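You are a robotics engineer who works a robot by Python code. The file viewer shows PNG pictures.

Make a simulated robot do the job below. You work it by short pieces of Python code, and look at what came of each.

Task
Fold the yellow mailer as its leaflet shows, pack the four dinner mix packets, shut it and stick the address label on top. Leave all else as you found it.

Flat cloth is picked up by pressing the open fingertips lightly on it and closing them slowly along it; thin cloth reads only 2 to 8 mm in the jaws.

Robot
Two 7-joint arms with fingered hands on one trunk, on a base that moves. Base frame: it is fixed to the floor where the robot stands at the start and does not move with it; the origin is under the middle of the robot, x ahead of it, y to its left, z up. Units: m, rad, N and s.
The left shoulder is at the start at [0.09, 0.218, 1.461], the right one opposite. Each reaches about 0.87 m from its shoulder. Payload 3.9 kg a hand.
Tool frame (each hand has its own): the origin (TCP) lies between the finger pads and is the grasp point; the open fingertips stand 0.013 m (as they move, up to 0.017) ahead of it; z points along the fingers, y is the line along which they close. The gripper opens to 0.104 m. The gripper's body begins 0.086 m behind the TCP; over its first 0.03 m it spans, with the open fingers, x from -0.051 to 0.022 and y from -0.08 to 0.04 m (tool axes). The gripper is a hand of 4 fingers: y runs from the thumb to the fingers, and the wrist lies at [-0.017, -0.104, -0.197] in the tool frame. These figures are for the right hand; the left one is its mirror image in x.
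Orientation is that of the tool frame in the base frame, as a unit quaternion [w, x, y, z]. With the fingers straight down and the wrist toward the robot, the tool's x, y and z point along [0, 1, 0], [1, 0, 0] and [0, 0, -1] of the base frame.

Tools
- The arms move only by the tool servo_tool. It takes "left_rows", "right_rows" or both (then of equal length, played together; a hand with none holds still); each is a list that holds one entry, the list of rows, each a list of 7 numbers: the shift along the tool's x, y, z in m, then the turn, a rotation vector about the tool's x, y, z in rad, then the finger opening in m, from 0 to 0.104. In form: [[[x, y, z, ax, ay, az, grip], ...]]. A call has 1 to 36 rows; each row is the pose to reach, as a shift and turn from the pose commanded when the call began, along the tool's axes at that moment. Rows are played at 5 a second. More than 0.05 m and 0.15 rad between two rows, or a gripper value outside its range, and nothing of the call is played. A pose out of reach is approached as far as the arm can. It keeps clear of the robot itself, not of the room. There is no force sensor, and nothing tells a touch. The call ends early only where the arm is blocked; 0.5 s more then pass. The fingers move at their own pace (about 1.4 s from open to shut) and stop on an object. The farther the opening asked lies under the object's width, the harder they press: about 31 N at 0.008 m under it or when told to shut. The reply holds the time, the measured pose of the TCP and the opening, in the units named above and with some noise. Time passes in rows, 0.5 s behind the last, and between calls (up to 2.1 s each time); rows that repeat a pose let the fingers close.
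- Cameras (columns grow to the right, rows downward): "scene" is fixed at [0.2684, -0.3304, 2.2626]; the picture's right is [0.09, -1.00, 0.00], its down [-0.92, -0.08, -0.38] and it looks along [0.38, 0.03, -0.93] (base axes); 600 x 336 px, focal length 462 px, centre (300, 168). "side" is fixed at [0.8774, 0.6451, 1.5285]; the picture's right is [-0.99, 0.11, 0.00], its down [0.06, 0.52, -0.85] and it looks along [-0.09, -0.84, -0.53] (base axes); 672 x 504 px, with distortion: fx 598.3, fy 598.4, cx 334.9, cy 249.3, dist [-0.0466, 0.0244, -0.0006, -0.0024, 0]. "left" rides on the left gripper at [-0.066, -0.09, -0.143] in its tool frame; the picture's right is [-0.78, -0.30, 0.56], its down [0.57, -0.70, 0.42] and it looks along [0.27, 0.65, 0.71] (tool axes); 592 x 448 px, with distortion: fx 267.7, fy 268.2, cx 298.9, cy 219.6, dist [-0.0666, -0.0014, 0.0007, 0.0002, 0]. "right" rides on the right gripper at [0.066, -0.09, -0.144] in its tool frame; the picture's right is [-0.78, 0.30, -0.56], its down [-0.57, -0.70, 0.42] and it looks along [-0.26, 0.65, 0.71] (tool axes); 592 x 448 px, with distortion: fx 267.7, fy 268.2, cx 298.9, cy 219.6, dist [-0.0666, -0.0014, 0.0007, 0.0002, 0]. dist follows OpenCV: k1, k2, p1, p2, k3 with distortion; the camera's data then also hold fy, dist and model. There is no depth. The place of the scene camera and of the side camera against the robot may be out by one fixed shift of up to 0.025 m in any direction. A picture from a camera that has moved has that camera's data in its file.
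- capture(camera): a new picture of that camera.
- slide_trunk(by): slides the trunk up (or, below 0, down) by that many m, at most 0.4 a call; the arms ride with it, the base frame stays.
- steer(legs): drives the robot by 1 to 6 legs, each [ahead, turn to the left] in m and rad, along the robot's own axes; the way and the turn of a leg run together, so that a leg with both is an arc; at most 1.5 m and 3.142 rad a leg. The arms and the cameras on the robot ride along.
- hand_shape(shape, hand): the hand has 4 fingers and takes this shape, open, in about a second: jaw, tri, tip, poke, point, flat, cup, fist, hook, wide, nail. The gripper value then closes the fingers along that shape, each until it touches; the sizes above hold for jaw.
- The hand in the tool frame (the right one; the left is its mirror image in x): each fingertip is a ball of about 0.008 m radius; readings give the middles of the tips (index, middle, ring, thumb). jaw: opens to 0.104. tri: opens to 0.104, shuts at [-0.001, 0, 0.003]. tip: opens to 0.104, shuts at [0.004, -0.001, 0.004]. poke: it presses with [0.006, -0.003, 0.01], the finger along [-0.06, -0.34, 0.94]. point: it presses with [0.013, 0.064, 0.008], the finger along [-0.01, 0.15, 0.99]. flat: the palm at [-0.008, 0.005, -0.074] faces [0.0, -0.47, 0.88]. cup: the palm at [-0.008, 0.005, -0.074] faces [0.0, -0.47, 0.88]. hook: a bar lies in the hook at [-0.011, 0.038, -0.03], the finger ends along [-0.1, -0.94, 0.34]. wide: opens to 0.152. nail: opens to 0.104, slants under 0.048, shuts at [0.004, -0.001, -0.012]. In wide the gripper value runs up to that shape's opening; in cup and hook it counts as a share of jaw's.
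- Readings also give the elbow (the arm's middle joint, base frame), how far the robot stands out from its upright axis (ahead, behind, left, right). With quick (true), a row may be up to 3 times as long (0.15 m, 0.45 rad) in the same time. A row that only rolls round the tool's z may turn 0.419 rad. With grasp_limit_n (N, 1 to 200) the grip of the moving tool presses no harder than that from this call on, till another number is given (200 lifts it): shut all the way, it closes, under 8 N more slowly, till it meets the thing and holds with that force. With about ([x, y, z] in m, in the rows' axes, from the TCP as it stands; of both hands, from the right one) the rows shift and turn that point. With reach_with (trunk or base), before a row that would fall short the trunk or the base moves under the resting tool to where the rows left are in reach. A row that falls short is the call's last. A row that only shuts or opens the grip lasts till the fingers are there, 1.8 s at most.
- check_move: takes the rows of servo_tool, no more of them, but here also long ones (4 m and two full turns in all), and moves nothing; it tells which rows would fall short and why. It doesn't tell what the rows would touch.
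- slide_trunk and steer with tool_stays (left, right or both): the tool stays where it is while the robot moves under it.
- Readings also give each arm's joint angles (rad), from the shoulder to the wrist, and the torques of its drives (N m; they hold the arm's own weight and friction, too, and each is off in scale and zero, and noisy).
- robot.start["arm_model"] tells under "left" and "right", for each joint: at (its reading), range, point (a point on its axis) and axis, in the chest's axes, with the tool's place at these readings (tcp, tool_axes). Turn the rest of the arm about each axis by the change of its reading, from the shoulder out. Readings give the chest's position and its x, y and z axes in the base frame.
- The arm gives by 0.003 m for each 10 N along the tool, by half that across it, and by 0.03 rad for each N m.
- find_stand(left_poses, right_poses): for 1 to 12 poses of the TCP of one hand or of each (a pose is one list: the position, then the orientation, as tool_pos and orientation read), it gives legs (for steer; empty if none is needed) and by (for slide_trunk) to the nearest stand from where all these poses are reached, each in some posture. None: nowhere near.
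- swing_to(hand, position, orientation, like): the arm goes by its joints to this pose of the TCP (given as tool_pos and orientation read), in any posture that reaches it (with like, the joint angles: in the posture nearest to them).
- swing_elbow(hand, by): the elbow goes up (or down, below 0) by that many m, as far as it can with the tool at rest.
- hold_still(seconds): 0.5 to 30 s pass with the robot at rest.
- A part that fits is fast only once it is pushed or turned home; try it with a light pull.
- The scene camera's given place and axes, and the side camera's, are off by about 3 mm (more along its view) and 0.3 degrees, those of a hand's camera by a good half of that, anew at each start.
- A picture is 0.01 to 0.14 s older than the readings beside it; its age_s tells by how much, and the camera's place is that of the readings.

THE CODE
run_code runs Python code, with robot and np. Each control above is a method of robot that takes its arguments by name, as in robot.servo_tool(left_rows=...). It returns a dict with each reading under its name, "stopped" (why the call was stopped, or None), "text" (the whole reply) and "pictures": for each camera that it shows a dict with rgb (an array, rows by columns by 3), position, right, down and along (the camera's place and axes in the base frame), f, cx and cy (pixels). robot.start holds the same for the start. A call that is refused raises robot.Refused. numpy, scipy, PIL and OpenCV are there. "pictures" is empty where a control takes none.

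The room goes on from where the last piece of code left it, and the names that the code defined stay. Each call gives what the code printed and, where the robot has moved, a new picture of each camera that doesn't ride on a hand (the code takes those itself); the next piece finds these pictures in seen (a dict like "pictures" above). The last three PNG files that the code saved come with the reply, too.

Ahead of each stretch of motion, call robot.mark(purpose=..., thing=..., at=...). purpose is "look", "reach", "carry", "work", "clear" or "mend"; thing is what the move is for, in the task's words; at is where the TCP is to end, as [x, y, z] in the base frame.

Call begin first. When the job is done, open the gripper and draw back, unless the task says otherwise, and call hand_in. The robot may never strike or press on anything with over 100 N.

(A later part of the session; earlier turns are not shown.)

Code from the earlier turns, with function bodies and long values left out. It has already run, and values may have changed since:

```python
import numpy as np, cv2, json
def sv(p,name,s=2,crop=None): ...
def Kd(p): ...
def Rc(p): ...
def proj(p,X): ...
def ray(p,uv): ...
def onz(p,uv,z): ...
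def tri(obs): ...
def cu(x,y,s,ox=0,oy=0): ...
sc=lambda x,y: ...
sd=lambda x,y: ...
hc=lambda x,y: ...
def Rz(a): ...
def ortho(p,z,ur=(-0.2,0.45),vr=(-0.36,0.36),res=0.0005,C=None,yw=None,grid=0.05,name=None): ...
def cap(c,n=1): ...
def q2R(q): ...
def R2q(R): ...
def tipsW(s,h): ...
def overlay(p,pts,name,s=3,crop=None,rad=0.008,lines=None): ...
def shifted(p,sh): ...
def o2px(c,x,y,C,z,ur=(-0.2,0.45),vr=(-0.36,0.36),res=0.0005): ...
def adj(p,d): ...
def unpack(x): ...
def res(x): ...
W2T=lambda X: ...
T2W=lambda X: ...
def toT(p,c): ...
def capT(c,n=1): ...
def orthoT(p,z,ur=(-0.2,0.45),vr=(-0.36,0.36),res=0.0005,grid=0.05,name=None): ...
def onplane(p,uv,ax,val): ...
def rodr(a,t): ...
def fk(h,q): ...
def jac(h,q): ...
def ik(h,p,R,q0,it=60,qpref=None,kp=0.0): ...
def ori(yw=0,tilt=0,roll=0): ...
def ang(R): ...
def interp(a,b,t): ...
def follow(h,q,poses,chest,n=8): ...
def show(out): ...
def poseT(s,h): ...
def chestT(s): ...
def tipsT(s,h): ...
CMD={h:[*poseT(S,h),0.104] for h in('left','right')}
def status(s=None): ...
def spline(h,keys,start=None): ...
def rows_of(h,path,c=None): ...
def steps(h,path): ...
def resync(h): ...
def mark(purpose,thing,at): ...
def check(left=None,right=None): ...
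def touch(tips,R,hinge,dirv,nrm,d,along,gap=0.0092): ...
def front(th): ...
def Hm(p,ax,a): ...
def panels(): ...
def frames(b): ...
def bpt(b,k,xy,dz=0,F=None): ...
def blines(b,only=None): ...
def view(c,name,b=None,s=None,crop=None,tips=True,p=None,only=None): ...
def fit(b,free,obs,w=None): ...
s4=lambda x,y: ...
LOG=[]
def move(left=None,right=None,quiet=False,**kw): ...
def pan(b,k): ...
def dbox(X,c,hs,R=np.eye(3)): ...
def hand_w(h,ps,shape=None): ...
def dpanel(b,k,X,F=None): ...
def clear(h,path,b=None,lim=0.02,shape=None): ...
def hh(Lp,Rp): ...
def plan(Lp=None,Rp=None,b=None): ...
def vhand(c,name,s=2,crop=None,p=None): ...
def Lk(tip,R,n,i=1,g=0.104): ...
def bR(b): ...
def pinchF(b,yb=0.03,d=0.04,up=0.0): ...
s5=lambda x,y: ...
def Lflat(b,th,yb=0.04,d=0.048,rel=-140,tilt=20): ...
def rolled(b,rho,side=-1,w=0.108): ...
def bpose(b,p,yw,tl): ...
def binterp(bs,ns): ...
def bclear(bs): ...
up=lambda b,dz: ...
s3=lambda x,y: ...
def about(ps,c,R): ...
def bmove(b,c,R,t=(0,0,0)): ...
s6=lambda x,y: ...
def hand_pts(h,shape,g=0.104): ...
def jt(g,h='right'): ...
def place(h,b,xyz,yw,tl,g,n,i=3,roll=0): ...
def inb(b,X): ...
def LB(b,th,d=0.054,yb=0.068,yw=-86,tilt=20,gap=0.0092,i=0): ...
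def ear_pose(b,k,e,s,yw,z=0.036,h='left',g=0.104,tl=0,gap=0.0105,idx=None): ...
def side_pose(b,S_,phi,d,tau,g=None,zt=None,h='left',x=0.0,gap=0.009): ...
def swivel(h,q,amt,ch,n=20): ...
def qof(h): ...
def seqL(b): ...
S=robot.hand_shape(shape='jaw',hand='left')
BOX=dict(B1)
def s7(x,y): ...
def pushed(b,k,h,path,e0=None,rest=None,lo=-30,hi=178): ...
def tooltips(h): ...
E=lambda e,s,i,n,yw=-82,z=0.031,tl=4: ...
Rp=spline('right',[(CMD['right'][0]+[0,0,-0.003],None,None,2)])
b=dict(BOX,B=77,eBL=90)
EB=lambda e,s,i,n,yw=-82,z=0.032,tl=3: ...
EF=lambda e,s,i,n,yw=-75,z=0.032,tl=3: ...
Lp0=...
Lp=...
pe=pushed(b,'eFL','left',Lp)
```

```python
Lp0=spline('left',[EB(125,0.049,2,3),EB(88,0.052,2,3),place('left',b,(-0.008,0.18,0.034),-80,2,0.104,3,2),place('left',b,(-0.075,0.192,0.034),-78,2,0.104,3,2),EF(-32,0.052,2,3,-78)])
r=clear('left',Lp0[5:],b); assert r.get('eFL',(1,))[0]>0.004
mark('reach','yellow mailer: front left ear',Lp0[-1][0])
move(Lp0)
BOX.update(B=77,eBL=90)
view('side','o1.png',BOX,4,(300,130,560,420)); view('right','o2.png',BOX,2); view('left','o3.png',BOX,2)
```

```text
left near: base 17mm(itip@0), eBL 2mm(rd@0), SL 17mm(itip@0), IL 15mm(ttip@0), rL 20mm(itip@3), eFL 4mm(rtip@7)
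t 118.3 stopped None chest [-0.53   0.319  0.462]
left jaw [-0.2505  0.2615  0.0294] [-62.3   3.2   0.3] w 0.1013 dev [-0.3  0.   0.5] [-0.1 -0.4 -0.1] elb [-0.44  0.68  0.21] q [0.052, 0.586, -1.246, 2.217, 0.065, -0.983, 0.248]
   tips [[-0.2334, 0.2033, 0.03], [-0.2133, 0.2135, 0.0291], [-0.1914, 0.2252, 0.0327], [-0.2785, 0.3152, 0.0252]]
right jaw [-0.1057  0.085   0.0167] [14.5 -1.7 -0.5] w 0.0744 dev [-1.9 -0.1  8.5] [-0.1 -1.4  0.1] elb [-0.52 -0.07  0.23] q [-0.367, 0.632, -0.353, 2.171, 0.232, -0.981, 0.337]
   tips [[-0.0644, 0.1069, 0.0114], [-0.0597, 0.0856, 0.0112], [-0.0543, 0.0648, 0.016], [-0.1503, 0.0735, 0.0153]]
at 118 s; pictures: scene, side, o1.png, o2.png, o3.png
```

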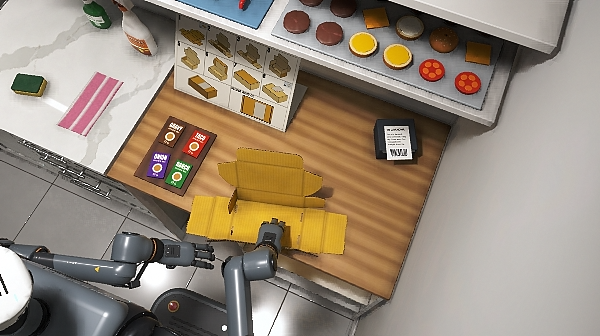

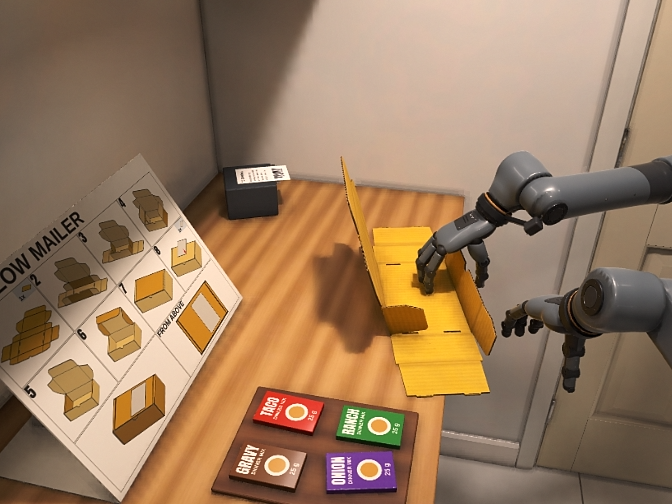

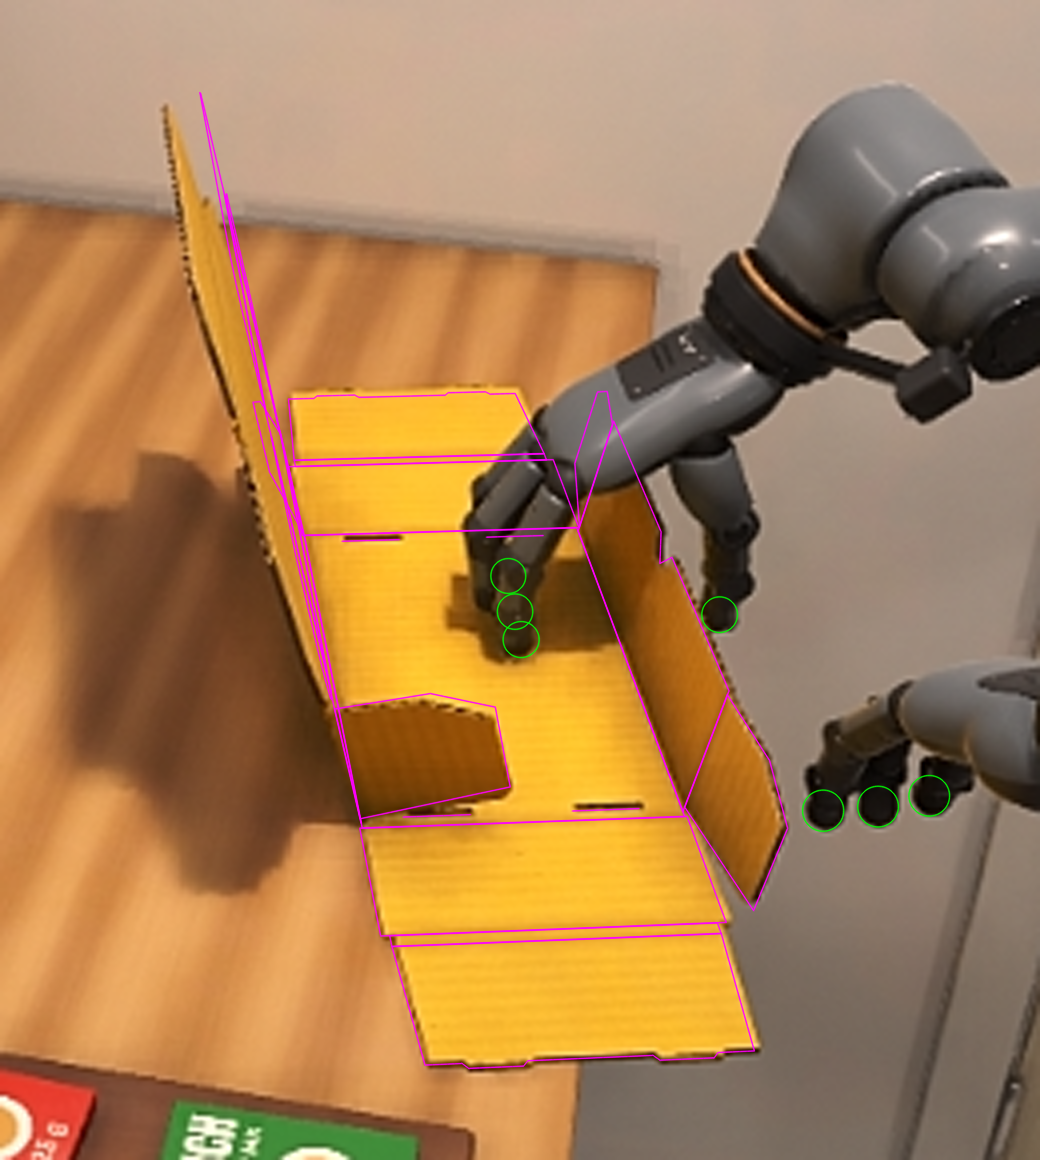

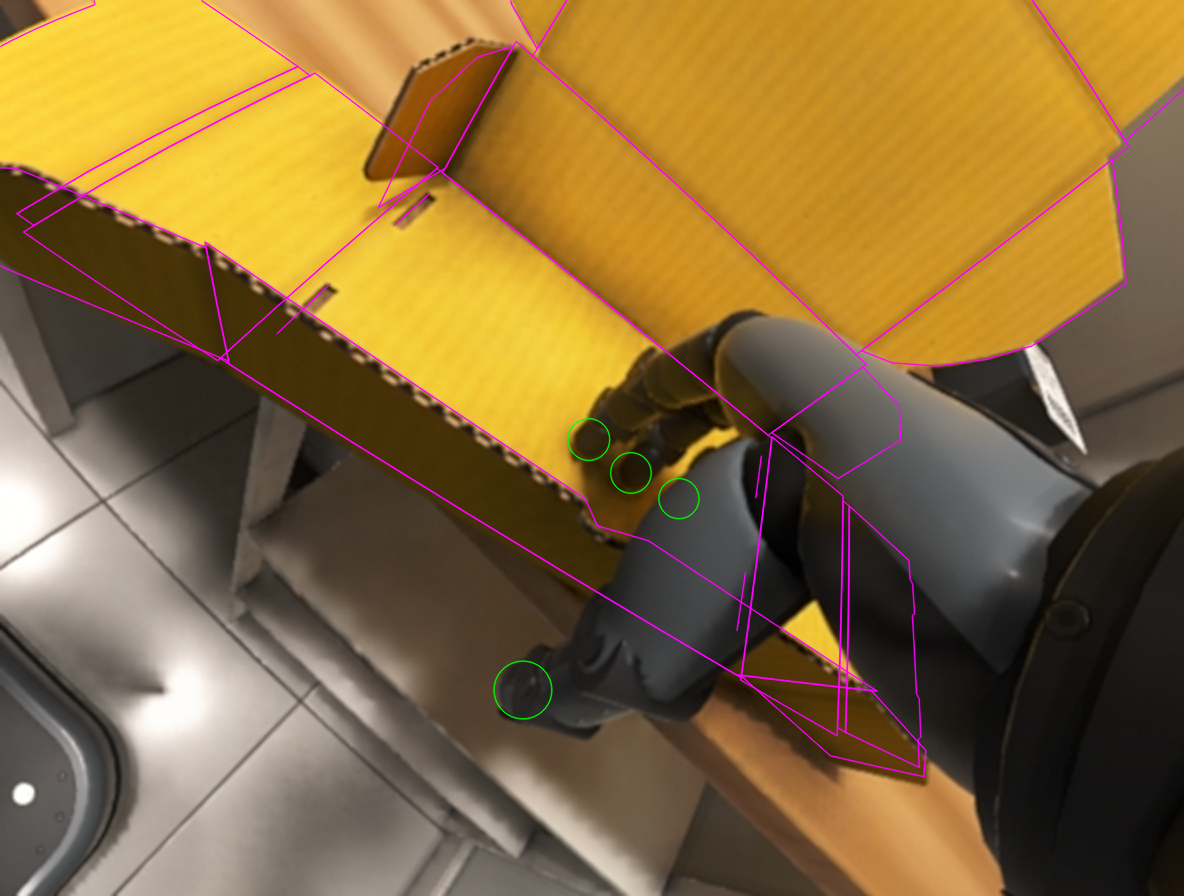

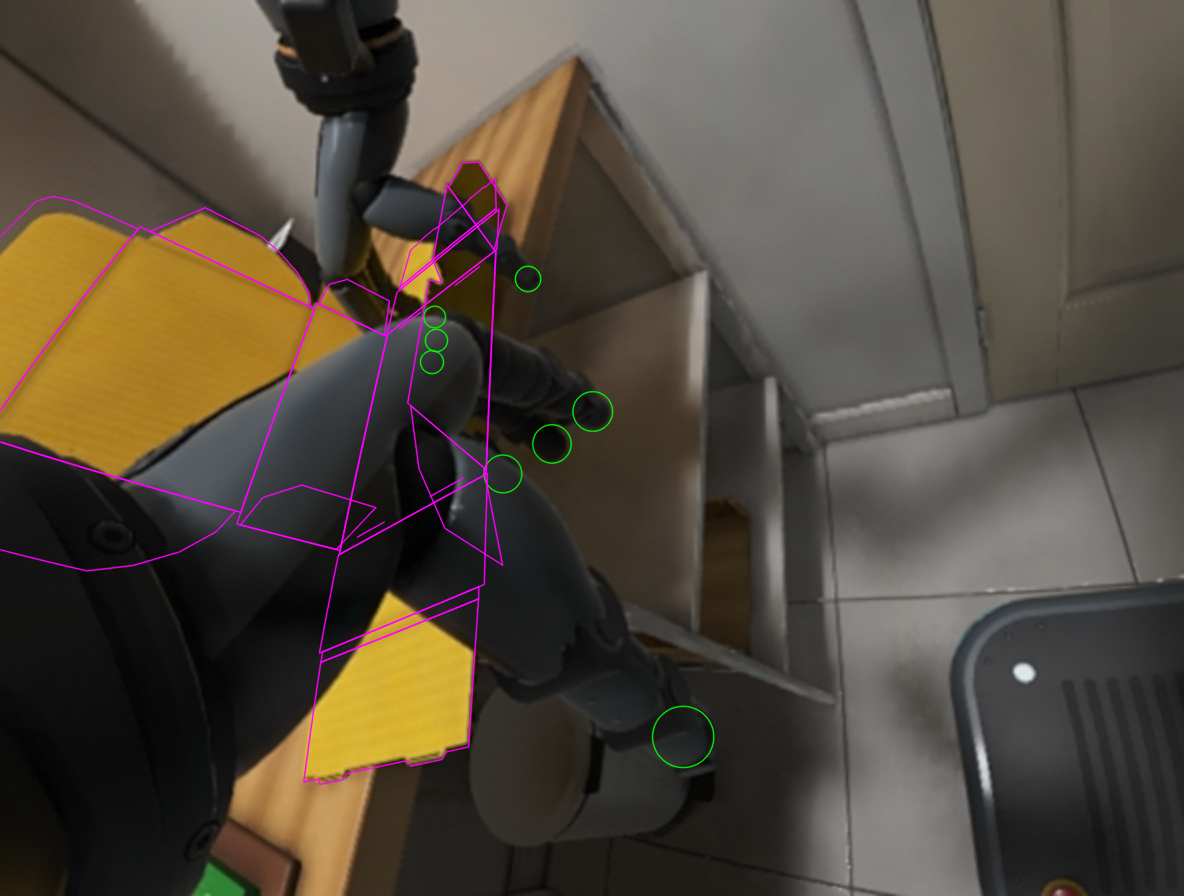

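```python
def s8(x,y): return cu(x,y,4,300,130)
fit(BOX,['B','lid','eBL'],[('right','eBL',(0.069,0.167),hc(367,177)),('right','eBL',(0.111,0.167),hc(414,68)),('right','eBL',(0.1245,0.143),hc(473,41)),('side','eBL',(0.069,0.167),s8(508,793)),('side','eBL',(0.111,0.167),s8(493,714)),('side','tuck',(0.316,-0.076),s8(166,104)),('left','wR',(0.232,-0.151),hc(203,213))])
b=dict(BOX)
EF=lambda e,s,i,n,yw=-75,z=0.032,tl=3:(*ear_pose(b,'eFL',e,s,yw,z,idx=i,tl=tl),n)
Lp=spline('left',[EF(-10,0.048,2,2),EF(25,0.048,2,3),EF(52,0.047,2,2,-72),EF(68,0.044,1,2,-66),EF(90,0.040,0,2,-58),EF(125,0.040,0,3,-50,0.034),EF(160,0.045,0,4,-50,0.034)])
pe=pushed(b,'eFL','left',Lp); print(pe); print(pushed(b,'eBL','left',Lp))
plan(Lp,None,[dict(b,eFL=e) for e,_ in pe])
```

```text
{'B': 73.0, 'lid': 1.1, 'eBL': 81.8} res [2.5 1.4 1.5 0.5 1.4 0.9 1.6]
[(-12, 'rd'), (-6, 'rd'), (6, 'rd'), (18, 'rd'), (29, 'rd'), (42, 'rd'), (55, 'rd'), (63, 'rd'), (73, 'id'), (85, 'id'), (90, 'id'), (97, 'id'), (110, 'itip'), (124, 'itip'), (136, 'itip'), (148, 'itip'), (156, 'itip'), (159, 'itip')]
[(82, 'rtip'), (82, 'rtip'), (82, 'rtip'), (82, 'rtip'), (82, 'rtip'), (82, 'rtip'), (82, 'rtip'), (82, 'rtip'), (82, 'rtip'), (82, 'rtip'), (82, 'mtip'), (82, 'rtip'), (82, 'rtip'), (82, 'rtip'), (82, 'rtip'), (82, 'rtip'), (82, 'rtip'), (82, 'rtip')]
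left n 18 steps [0.013 0.071]
  err 0.000 ymin 0.27 marg 0.31
  q [ 0.1   0.2  -1.15  1.88 -0.22 -1.15  0.63] err 0.000 elb [-0.43  0.58  0.18] wr [-0.24  0.29  0.23] ymin 0.27 marg 0.60 j2
every row is in reach
left 
  left near: eFL 0mm(itip@12), SL 17mm(mtip@6), F 10mm(id@7), eBL 3mm(rtip@13)
  hand-hand (np.float64(0.048), 'ipip', 'imcp', 17)
at 118 s; pictures: scene, side
```

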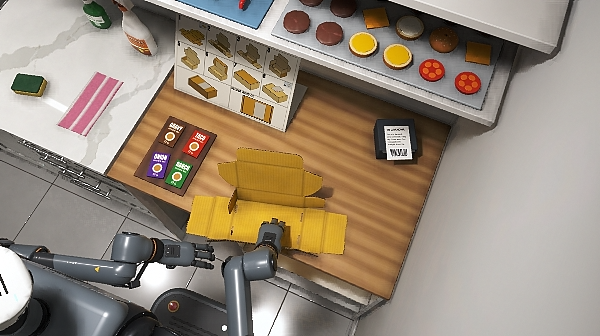

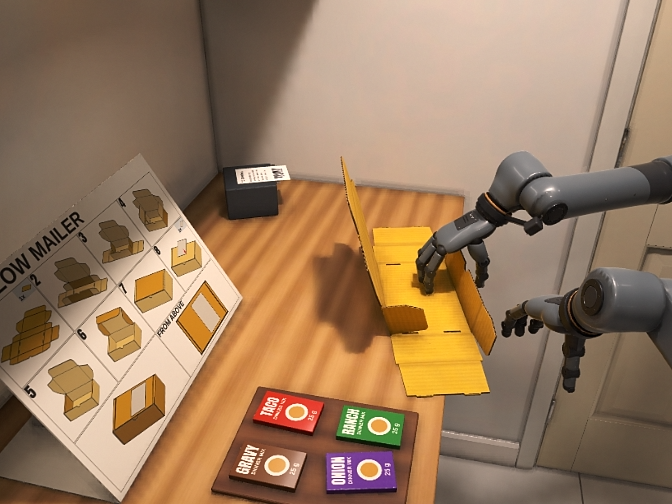

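```python
mark('work','yellow mailer: front left ear',Lp[-1][0])
move(Lp)
BOX['eFL']=157
view('side','o1.png',BOX,4,(300,130,560,420)); view('right','o2.png',BOX,2); view('left','o3.png',BOX,2)
```

```text
t 122.4 stopped None chest [-0.53   0.319  0.463]
left jaw [-0.1522  0.2103  0.036 ] [-34.3   3.2   0.3] w 0.1044 dev [ 1.1 -0.8  1.1] [ 0.1 -0.3 -0.1] elb [-0.42  0.58  0.18] q [0.103, 0.204, -1.154, 1.88, -0.225, -1.147, 0.635]
   tips [[-0.1066, 0.1633, 0.0399], [-0.0969, 0.1854, 0.0357], [-0.083, 0.2061, 0.0392], [-0.2027, 0.2432, 0.0319]]
right jaw [-0.1025  0.0831  0.0164] [14.2 -1.8 -0.6] w 0.0723 dev [ 1.4 -2.1  8.2] [-0.2 -1.3 -0.2] elb [-0.52 -0.07  0.23] q [-0.365, 0.63, -0.351, 2.166, 0.229, -0.981, 0.339]
   tips [[-0.0609, 0.1052, 0.011], [-0.0623, 0.0828, 0.012], [-0.0512, 0.0625, 0.0156], [-0.1471, 0.0718, 0.015]]
at 122 s; pictures: scene, side, o1.png, o2.png, o3.png
```

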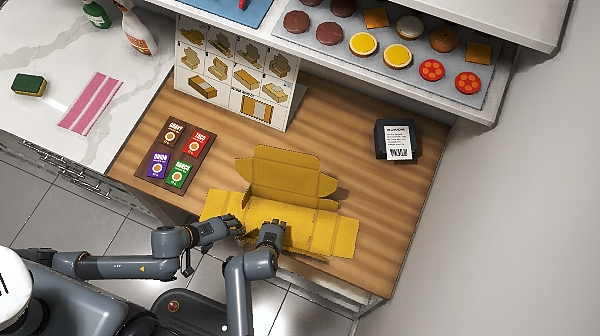

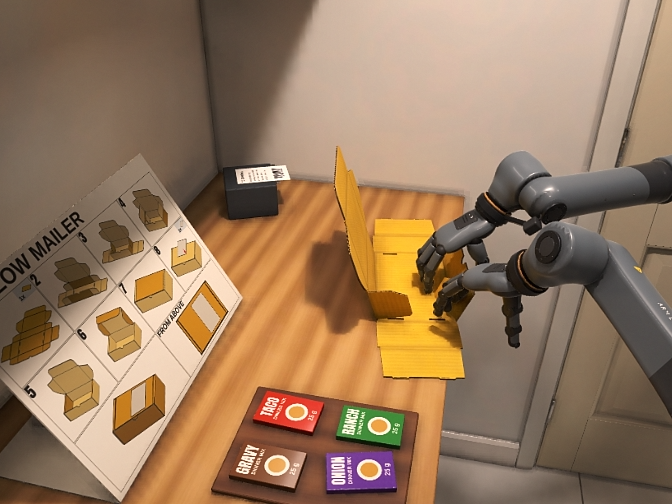

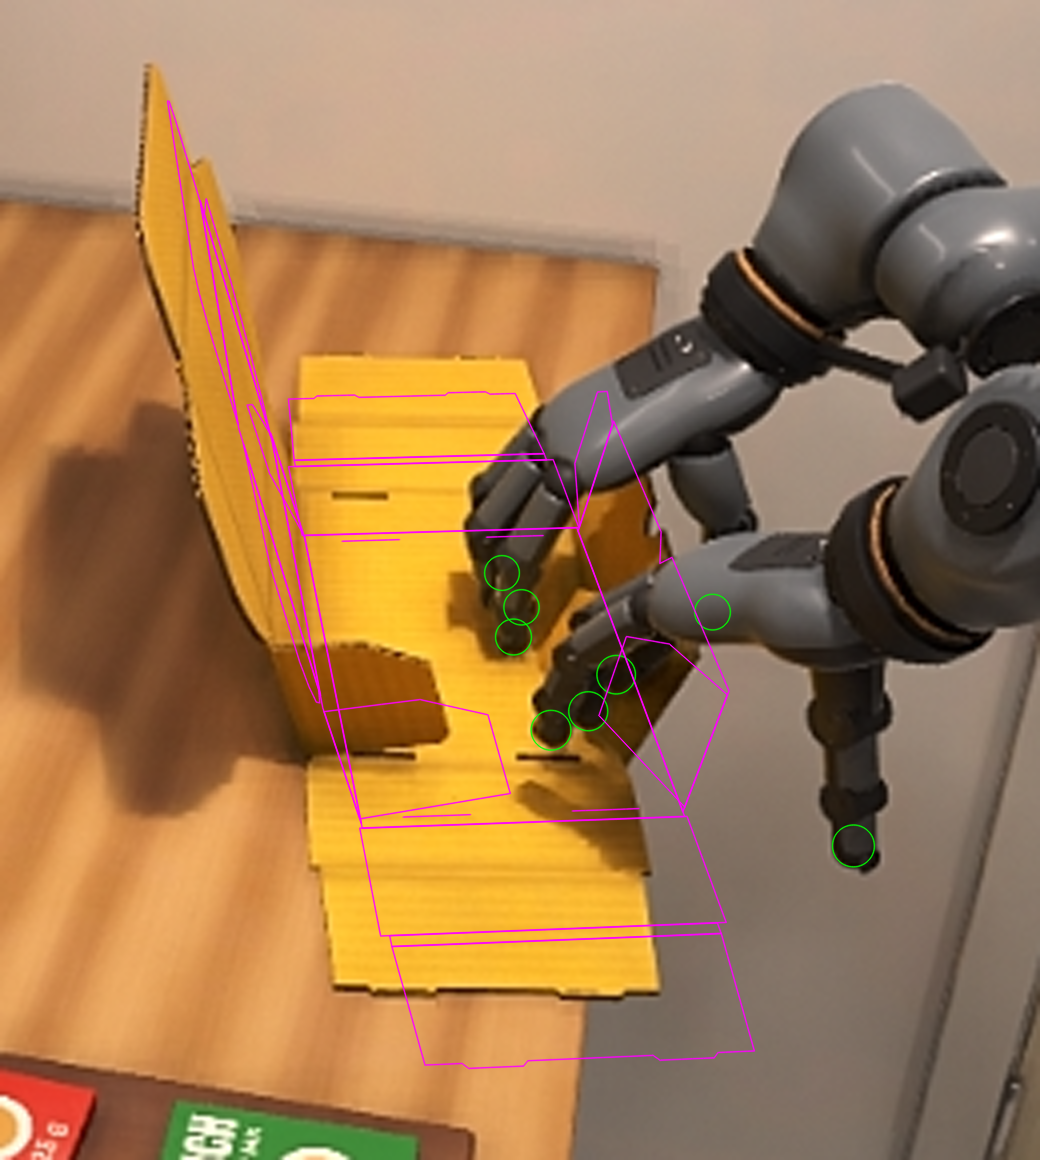

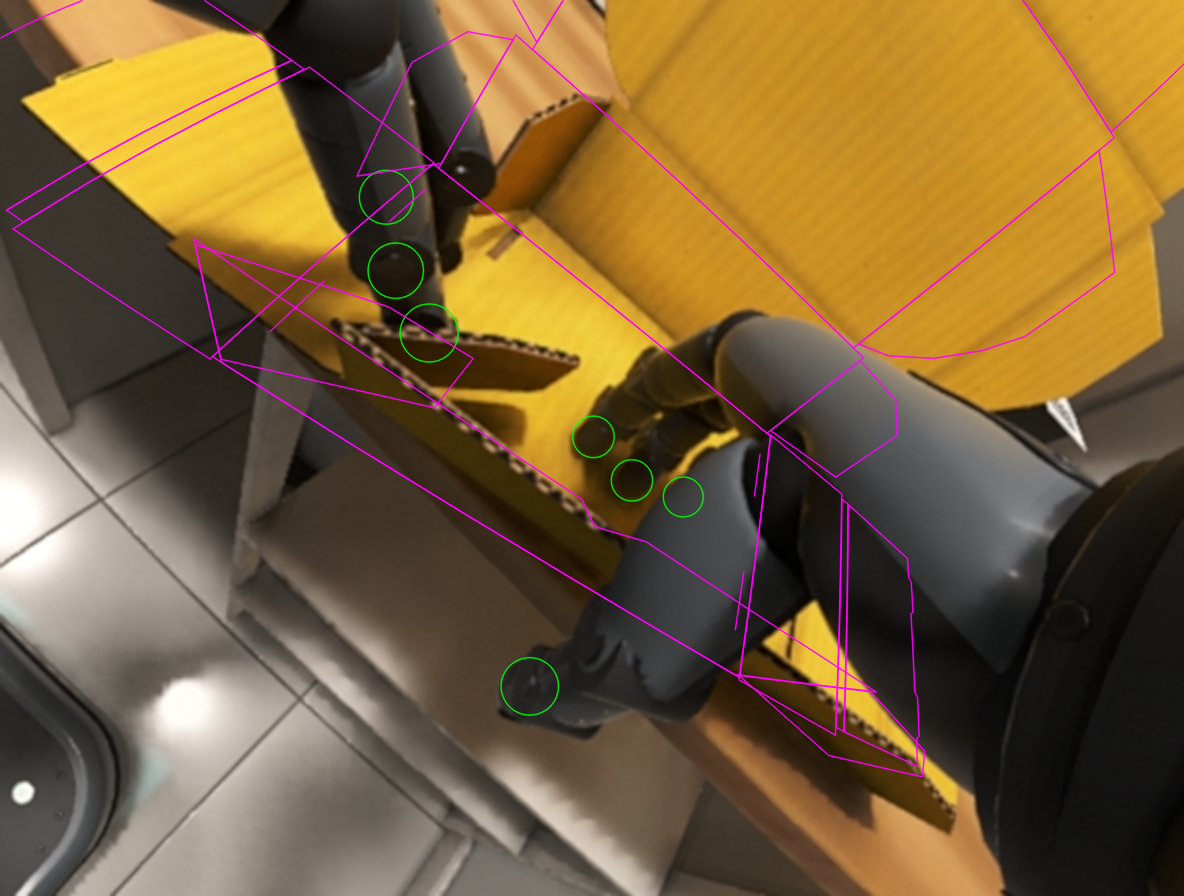

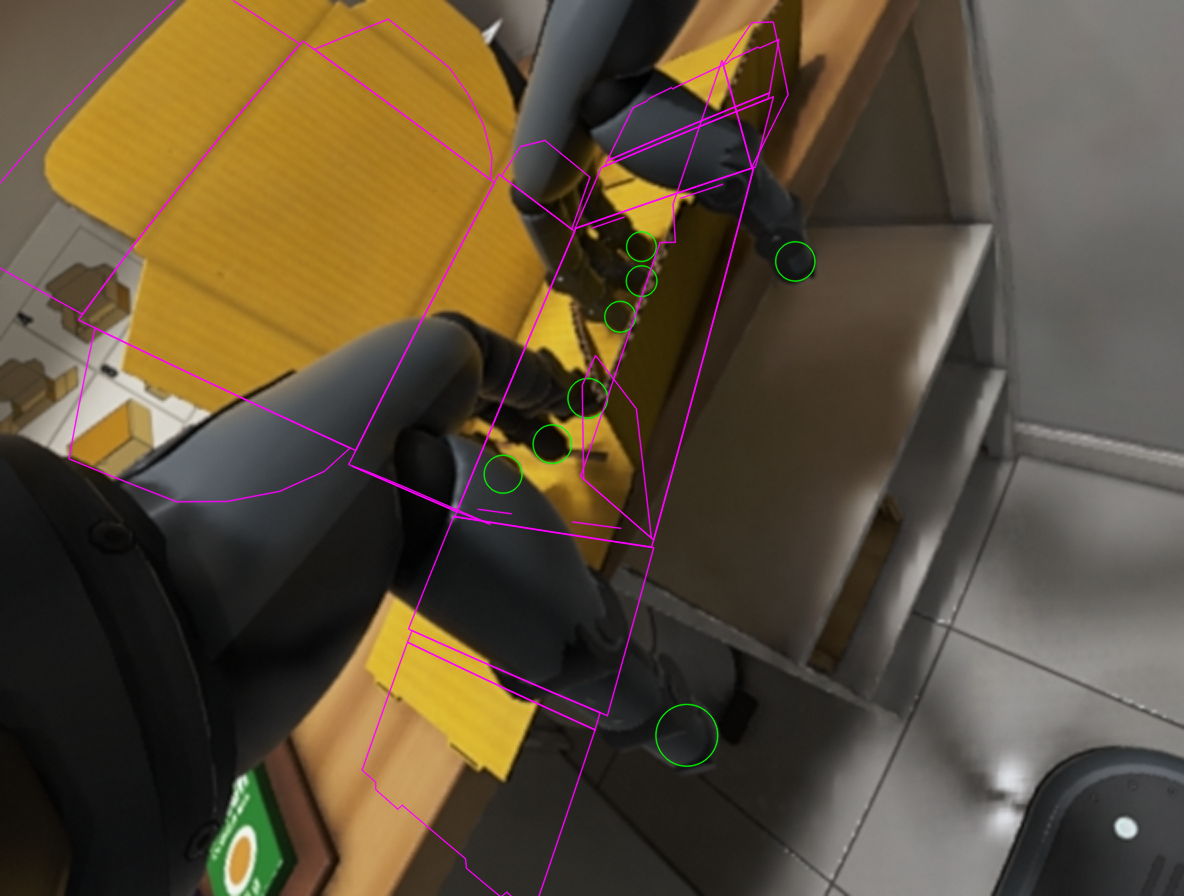

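```python
fit(BOX,['x','y','yaw'],[('side','IL',(0.0605,0.2385),s8(333,985)),('side','IL',(-0.0605,0.2385),s8(659,990)),('side','IR',(0.0605,-0.2385),s8(302,357)),('side','IR',(-0.0605,-0.2385),s8(526,361)),('side','base',(-0.035,0.102),s8(548,758)),('side','base',(0.035,-0.102),s8(360,496)),
 ('right','IL',(-0.0605,0.2385),hc(22,101)),('right','SL',(-0.0675,0.171),hc(168,244)),('left','IL',(-0.0605,0.2385),hc(503,780)),('left','IL',(0.0605,0.2385),hc(366,666))])
fit(BOX,['F','eFL','B','eBL'],[('right','F',(-0.129,0.105),hc(336,322)),('right','eFL',(-0.111,0.167),hc(578,360)),('right','eFL',(-0.069,0.167),hc(523,390)),('side','eBL',(0.069,0.167),s8(448,738)),('side','eBL',(0.111,0.167),s8(430,662)),('right','eBL',(0.1245,0.143),hc(579,96)),('side','tuck',(0.316,-0.076),s8(150,65)),('right','lid',(0.258,-0.097),hc(1163,212))])
print(tooltips('left').round(1)); print(tooltips('right').round(1))
print(inb(BOX,tipsT(S,'left')).round(4),inb(BOX,tipsT(S,'right')).round(4))
for r,c in LOG[-8:]: print(r['clock'],r['left_joint torques'],r['right_joint torques'])
view('side','o1.png',BOX,4,(300,130,560,420)); view('right','o2.png',BOX,2); view('scene','o3.png',BOX,4,(130,110,380,320))
```

```text
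{'x': -0.0293, 'y': 0.0847, 'yaw': 10.8} res [0.8 1.4 1.1 1.1 0.7 0.4 0.5 0.5 1.2 0.9]
{'F': 68.2, 'eFL': 143.3, 'B': 72.7, 'eBL': 81.2} res [2.8 0.6 6.3 0.1 1.4 0.3 1.6 2.5]
[[-1.1  4.3 -4.3]
 [-0.4 -0.4 -0.3]
 [ 0.5 -0.4  0.3]
 [-1.3 -0.4 -0.3]]
[[ 0.7  0.4 -0.1]
 [ 0.9 -6.5 -0.7]
 [ 1.1 -0.8 -0.3]
 [ 0.  -0.5  1.2]]
[[-0.0612  0.0917  0.0399]
 [-0.0476  0.1116  0.0357]
 [-0.0301  0.1293  0.0392]
 [-0.1407  0.1882  0.0319]] [[-0.0272  0.026   0.011 ]
 [-0.0328  0.0043  0.012 ]
 [-0.0257 -0.0177  0.0156]
 [-0.1182  0.0094  0.015 ]]
99.2 [16.46, 1.54, 5.59, 6.62, 0.03, 0.51, 0.04] [4.03, 13.95, 9.39, 4.2, 0.53, 0.06, -0.01]
101.1 [15.63, 2.8, 6.65, 4.37, -0.24, 0.42, 0.1] [5.56, 13.3, 10.06, 2.09, -0.07, 0.45, -0.07]
105.2 [15.0, 2.95, 6.92, 4.78, -0.35, 0.53, -0.04] [0.14, 3.4, 2.77, 7.32, -0.51, 0.74, -0.09]
108.5 [14.89, 1.7, 6.78, 5.8, -0.6, 0.48, 0.02] [1.31, 4.25, 3.01, 3.75, -0.25, 0.07, -0.06]
113.0 [12.02, -0.71, 5.92, 7.6, -0.96, 0.64, 0.03] [0.08, 5.35, 2.51, 3.52, -0.08, -0.42, -0.07]
114.7 [13.1, -1.06, 5.47, 7.86, -0.99, 0.61, 0.13] [0.04, 5.24, 1.97, 2.42, 0.07, -0.82, -0.1]
118.3 [4.41, -0.54, 2.69, 9.22, -0.91, 0.5, 0.12] [0.06, 4.89, 1.84, 2.03, 0.07, -0.7, -0.09]
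122.4 [5.94, -4.35, 1.95, 9.7, -0.84, 0.8, 0.0] [-0.06, 4.17, -0.02, 3.31, 0.48, -0.38, -0.09]
at 122 s; pictures: o1.png, o2.png, o3.png
```

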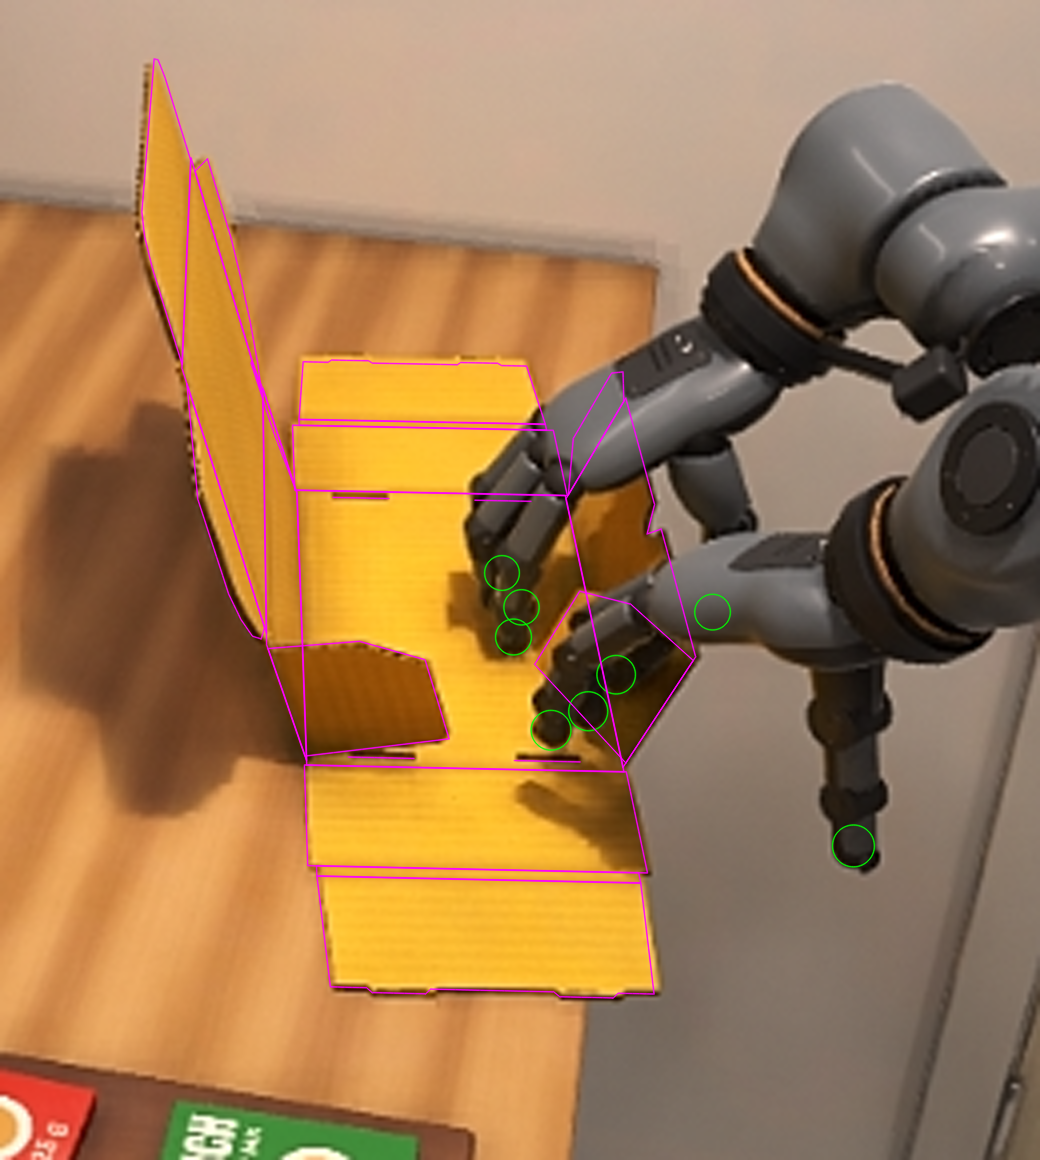

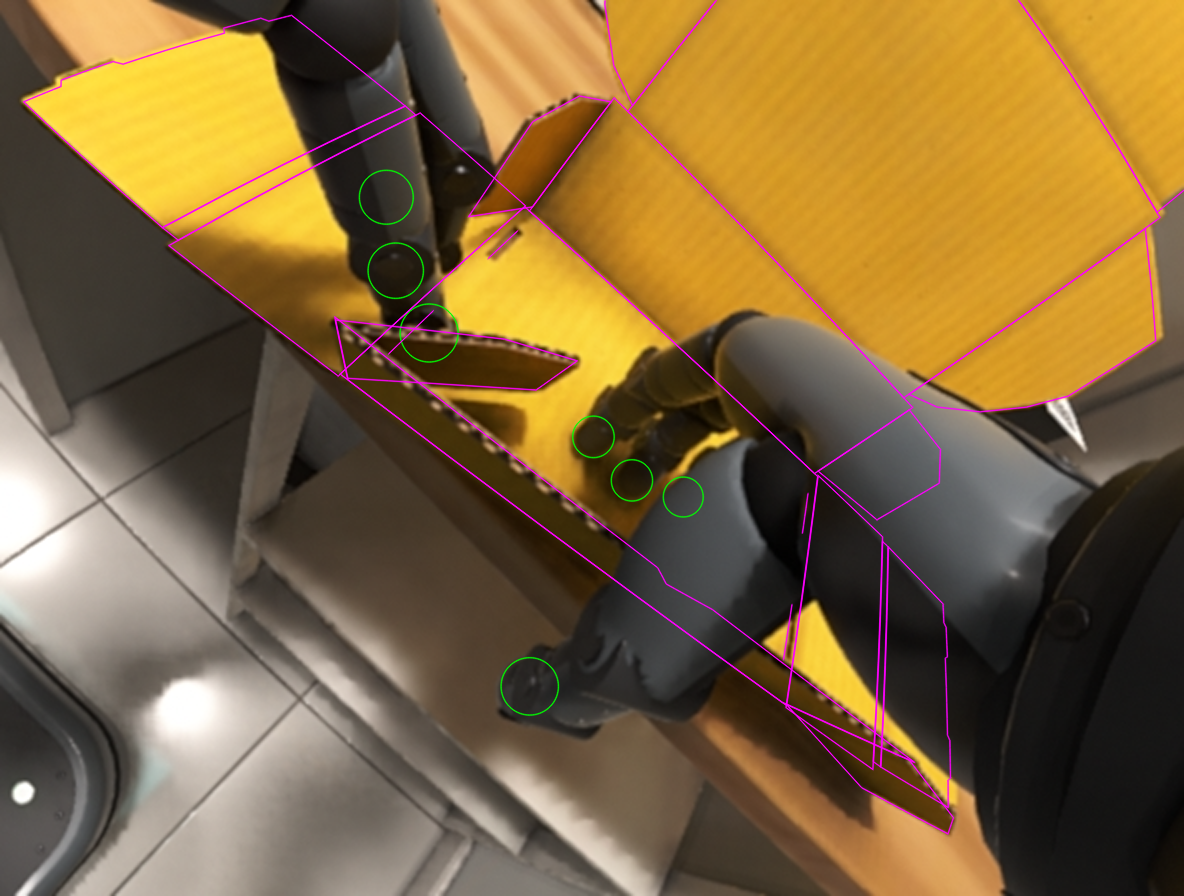

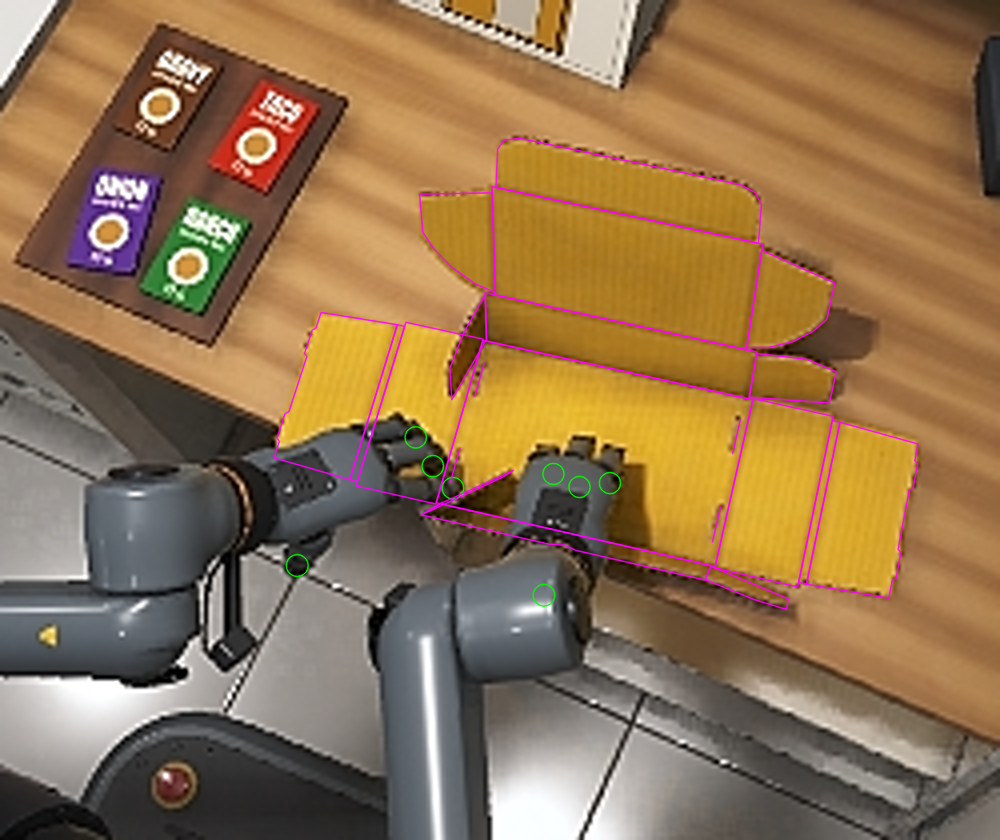

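```python
b=dict(BOX,F=71)
EF=lambda e,s,i,n,yw=-52,z=0.034,tl=6:(*ear_pose(b,'eFL',e,s,yw,z,idx=i,tl=tl),n)
Lp=spline('left',[EF(118,0.040,0,3,-48,0.038,4),EF(138,0.044,0,2,-52,0.036),EF(162,0.045,0,3,-54,0.034)])
pe=pushed(b,'eFL','left',Lp,143,70); print(pe); print(pushed(b,'eBL','left',Lp))
plan(Lp,None,[dict(b,eFL=e) for e,_ in pe]); clear('right',[CMD['right']],dict(b,eFL=160))
print(np.array([np.r_[inb(b,p+R@jt(g,'left')[0]),inb(b,p+R@jt(g,'left')[2])] for p,R,g in Lp]).round(3))
```

```text
[(140, 'itip'), (122, 'itip'), (117, 'itip'), (125, 'itip'), (137, 'itip'), (147, 'itip'), (156, 'itip'), (161, 'itip')]
[(81, 'rtip'), (81, 'rtip'), (81, 'rtip'), (81, 'rtip'), (81, 'rtip'), (81, 'rtip'), (81, 'rtip'), (81, 'rtip')]
left n 8 steps [0.014 0.041]
  err 0.000 ymin 0.26 marg 0.61
  q [ 0.2   0.21 -1.14  1.81 -0.08 -1.02  0.51] err 0.000 elb [-0.4   0.58  0.18] wr [-0.21  0.29  0.22] ymin 0.26 marg 0.61 j2
every row is in reach
left 
  left near: F 10mm(itip@0), eFL 0mm(itip@6), eBL 6mm(rtip@3)
  hand-hand (np.float64(0.018), 'ipip', 'imcp', 7)
  right near: table -6mm(itip@0), base -9mm(itip@0), F 10mm(tp@0), eFL 19mm(itip@0)
[[-0.057  0.096  0.035 -0.024  0.13   0.039]
 [-0.044  0.096  0.037 -0.01   0.129  0.041]
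 [-0.037  0.095  0.038 -0.002  0.127  0.042]
 [-0.037  0.089  0.037 -0.001  0.119  0.041]
 [-0.039  0.079  0.036 -0.002  0.109  0.04 ]
 [-0.043  0.073  0.035 -0.006  0.102  0.039]
 [-0.049  0.068  0.034 -0.012  0.096  0.038]
 [-0.052  0.065  0.034 -0.015  0.093  0.038]]
at 122 s; pictures: scene, side
```

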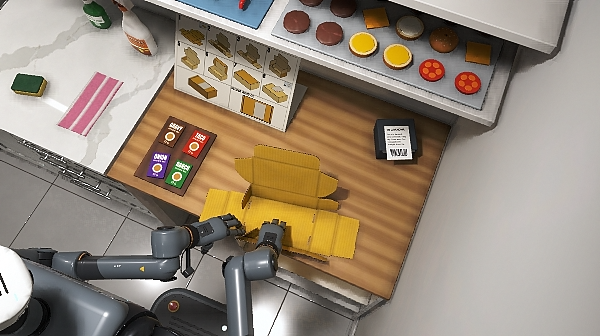

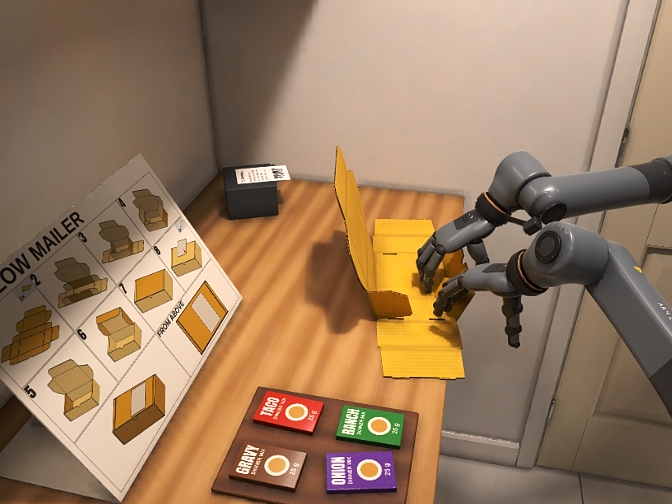

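```python
mark('work','yellow mailer: front left ear',Lp[-1][0])
move(Lp)
BOX.update(eFL=160,F=71)
view('side','o1.png',BOX,4,(300,130,560,420)); view('right','o2.png',BOX,2)
```

```text
t 125.2 stopped None chest [-0.531  0.319  0.464]
left jaw [-0.1296  0.1894  0.0309] [-43.2   6.3   0.3] w 0.1017 dev [-1.   0.4 -0.8] [-0.  -0.5  0. ] elb [-0.4   0.57  0.18] q [0.195, 0.204, -1.14, 1.803, -0.091, -1.011, 0.515]
   tips [[-0.0943, 0.1403, 0.0337], [-0.0789, 0.1563, 0.0339], [-0.0621, 0.1747, 0.0374], [-0.1742, 0.2296, 0.0235]]
right jaw [-0.1051  0.0841  0.0161] [14.2 -1.8 -0.4] w 0.0744 dev [-1.3 -1.1  7.9] [-0.1 -1.3 -0.2] elb [-0.53 -0.06  0.24] q [-0.368, 0.63, -0.353, 2.168, 0.227, -0.979, 0.339]
   tips [[-0.0647, 0.1054, 0.0106], [-0.0572, 0.0847, 0.0103], [-0.0538, 0.0635, 0.0152], [-0.1498, 0.0728, 0.0147]]
at 125 s; pictures: scene, side, o1.png, o2.png
```

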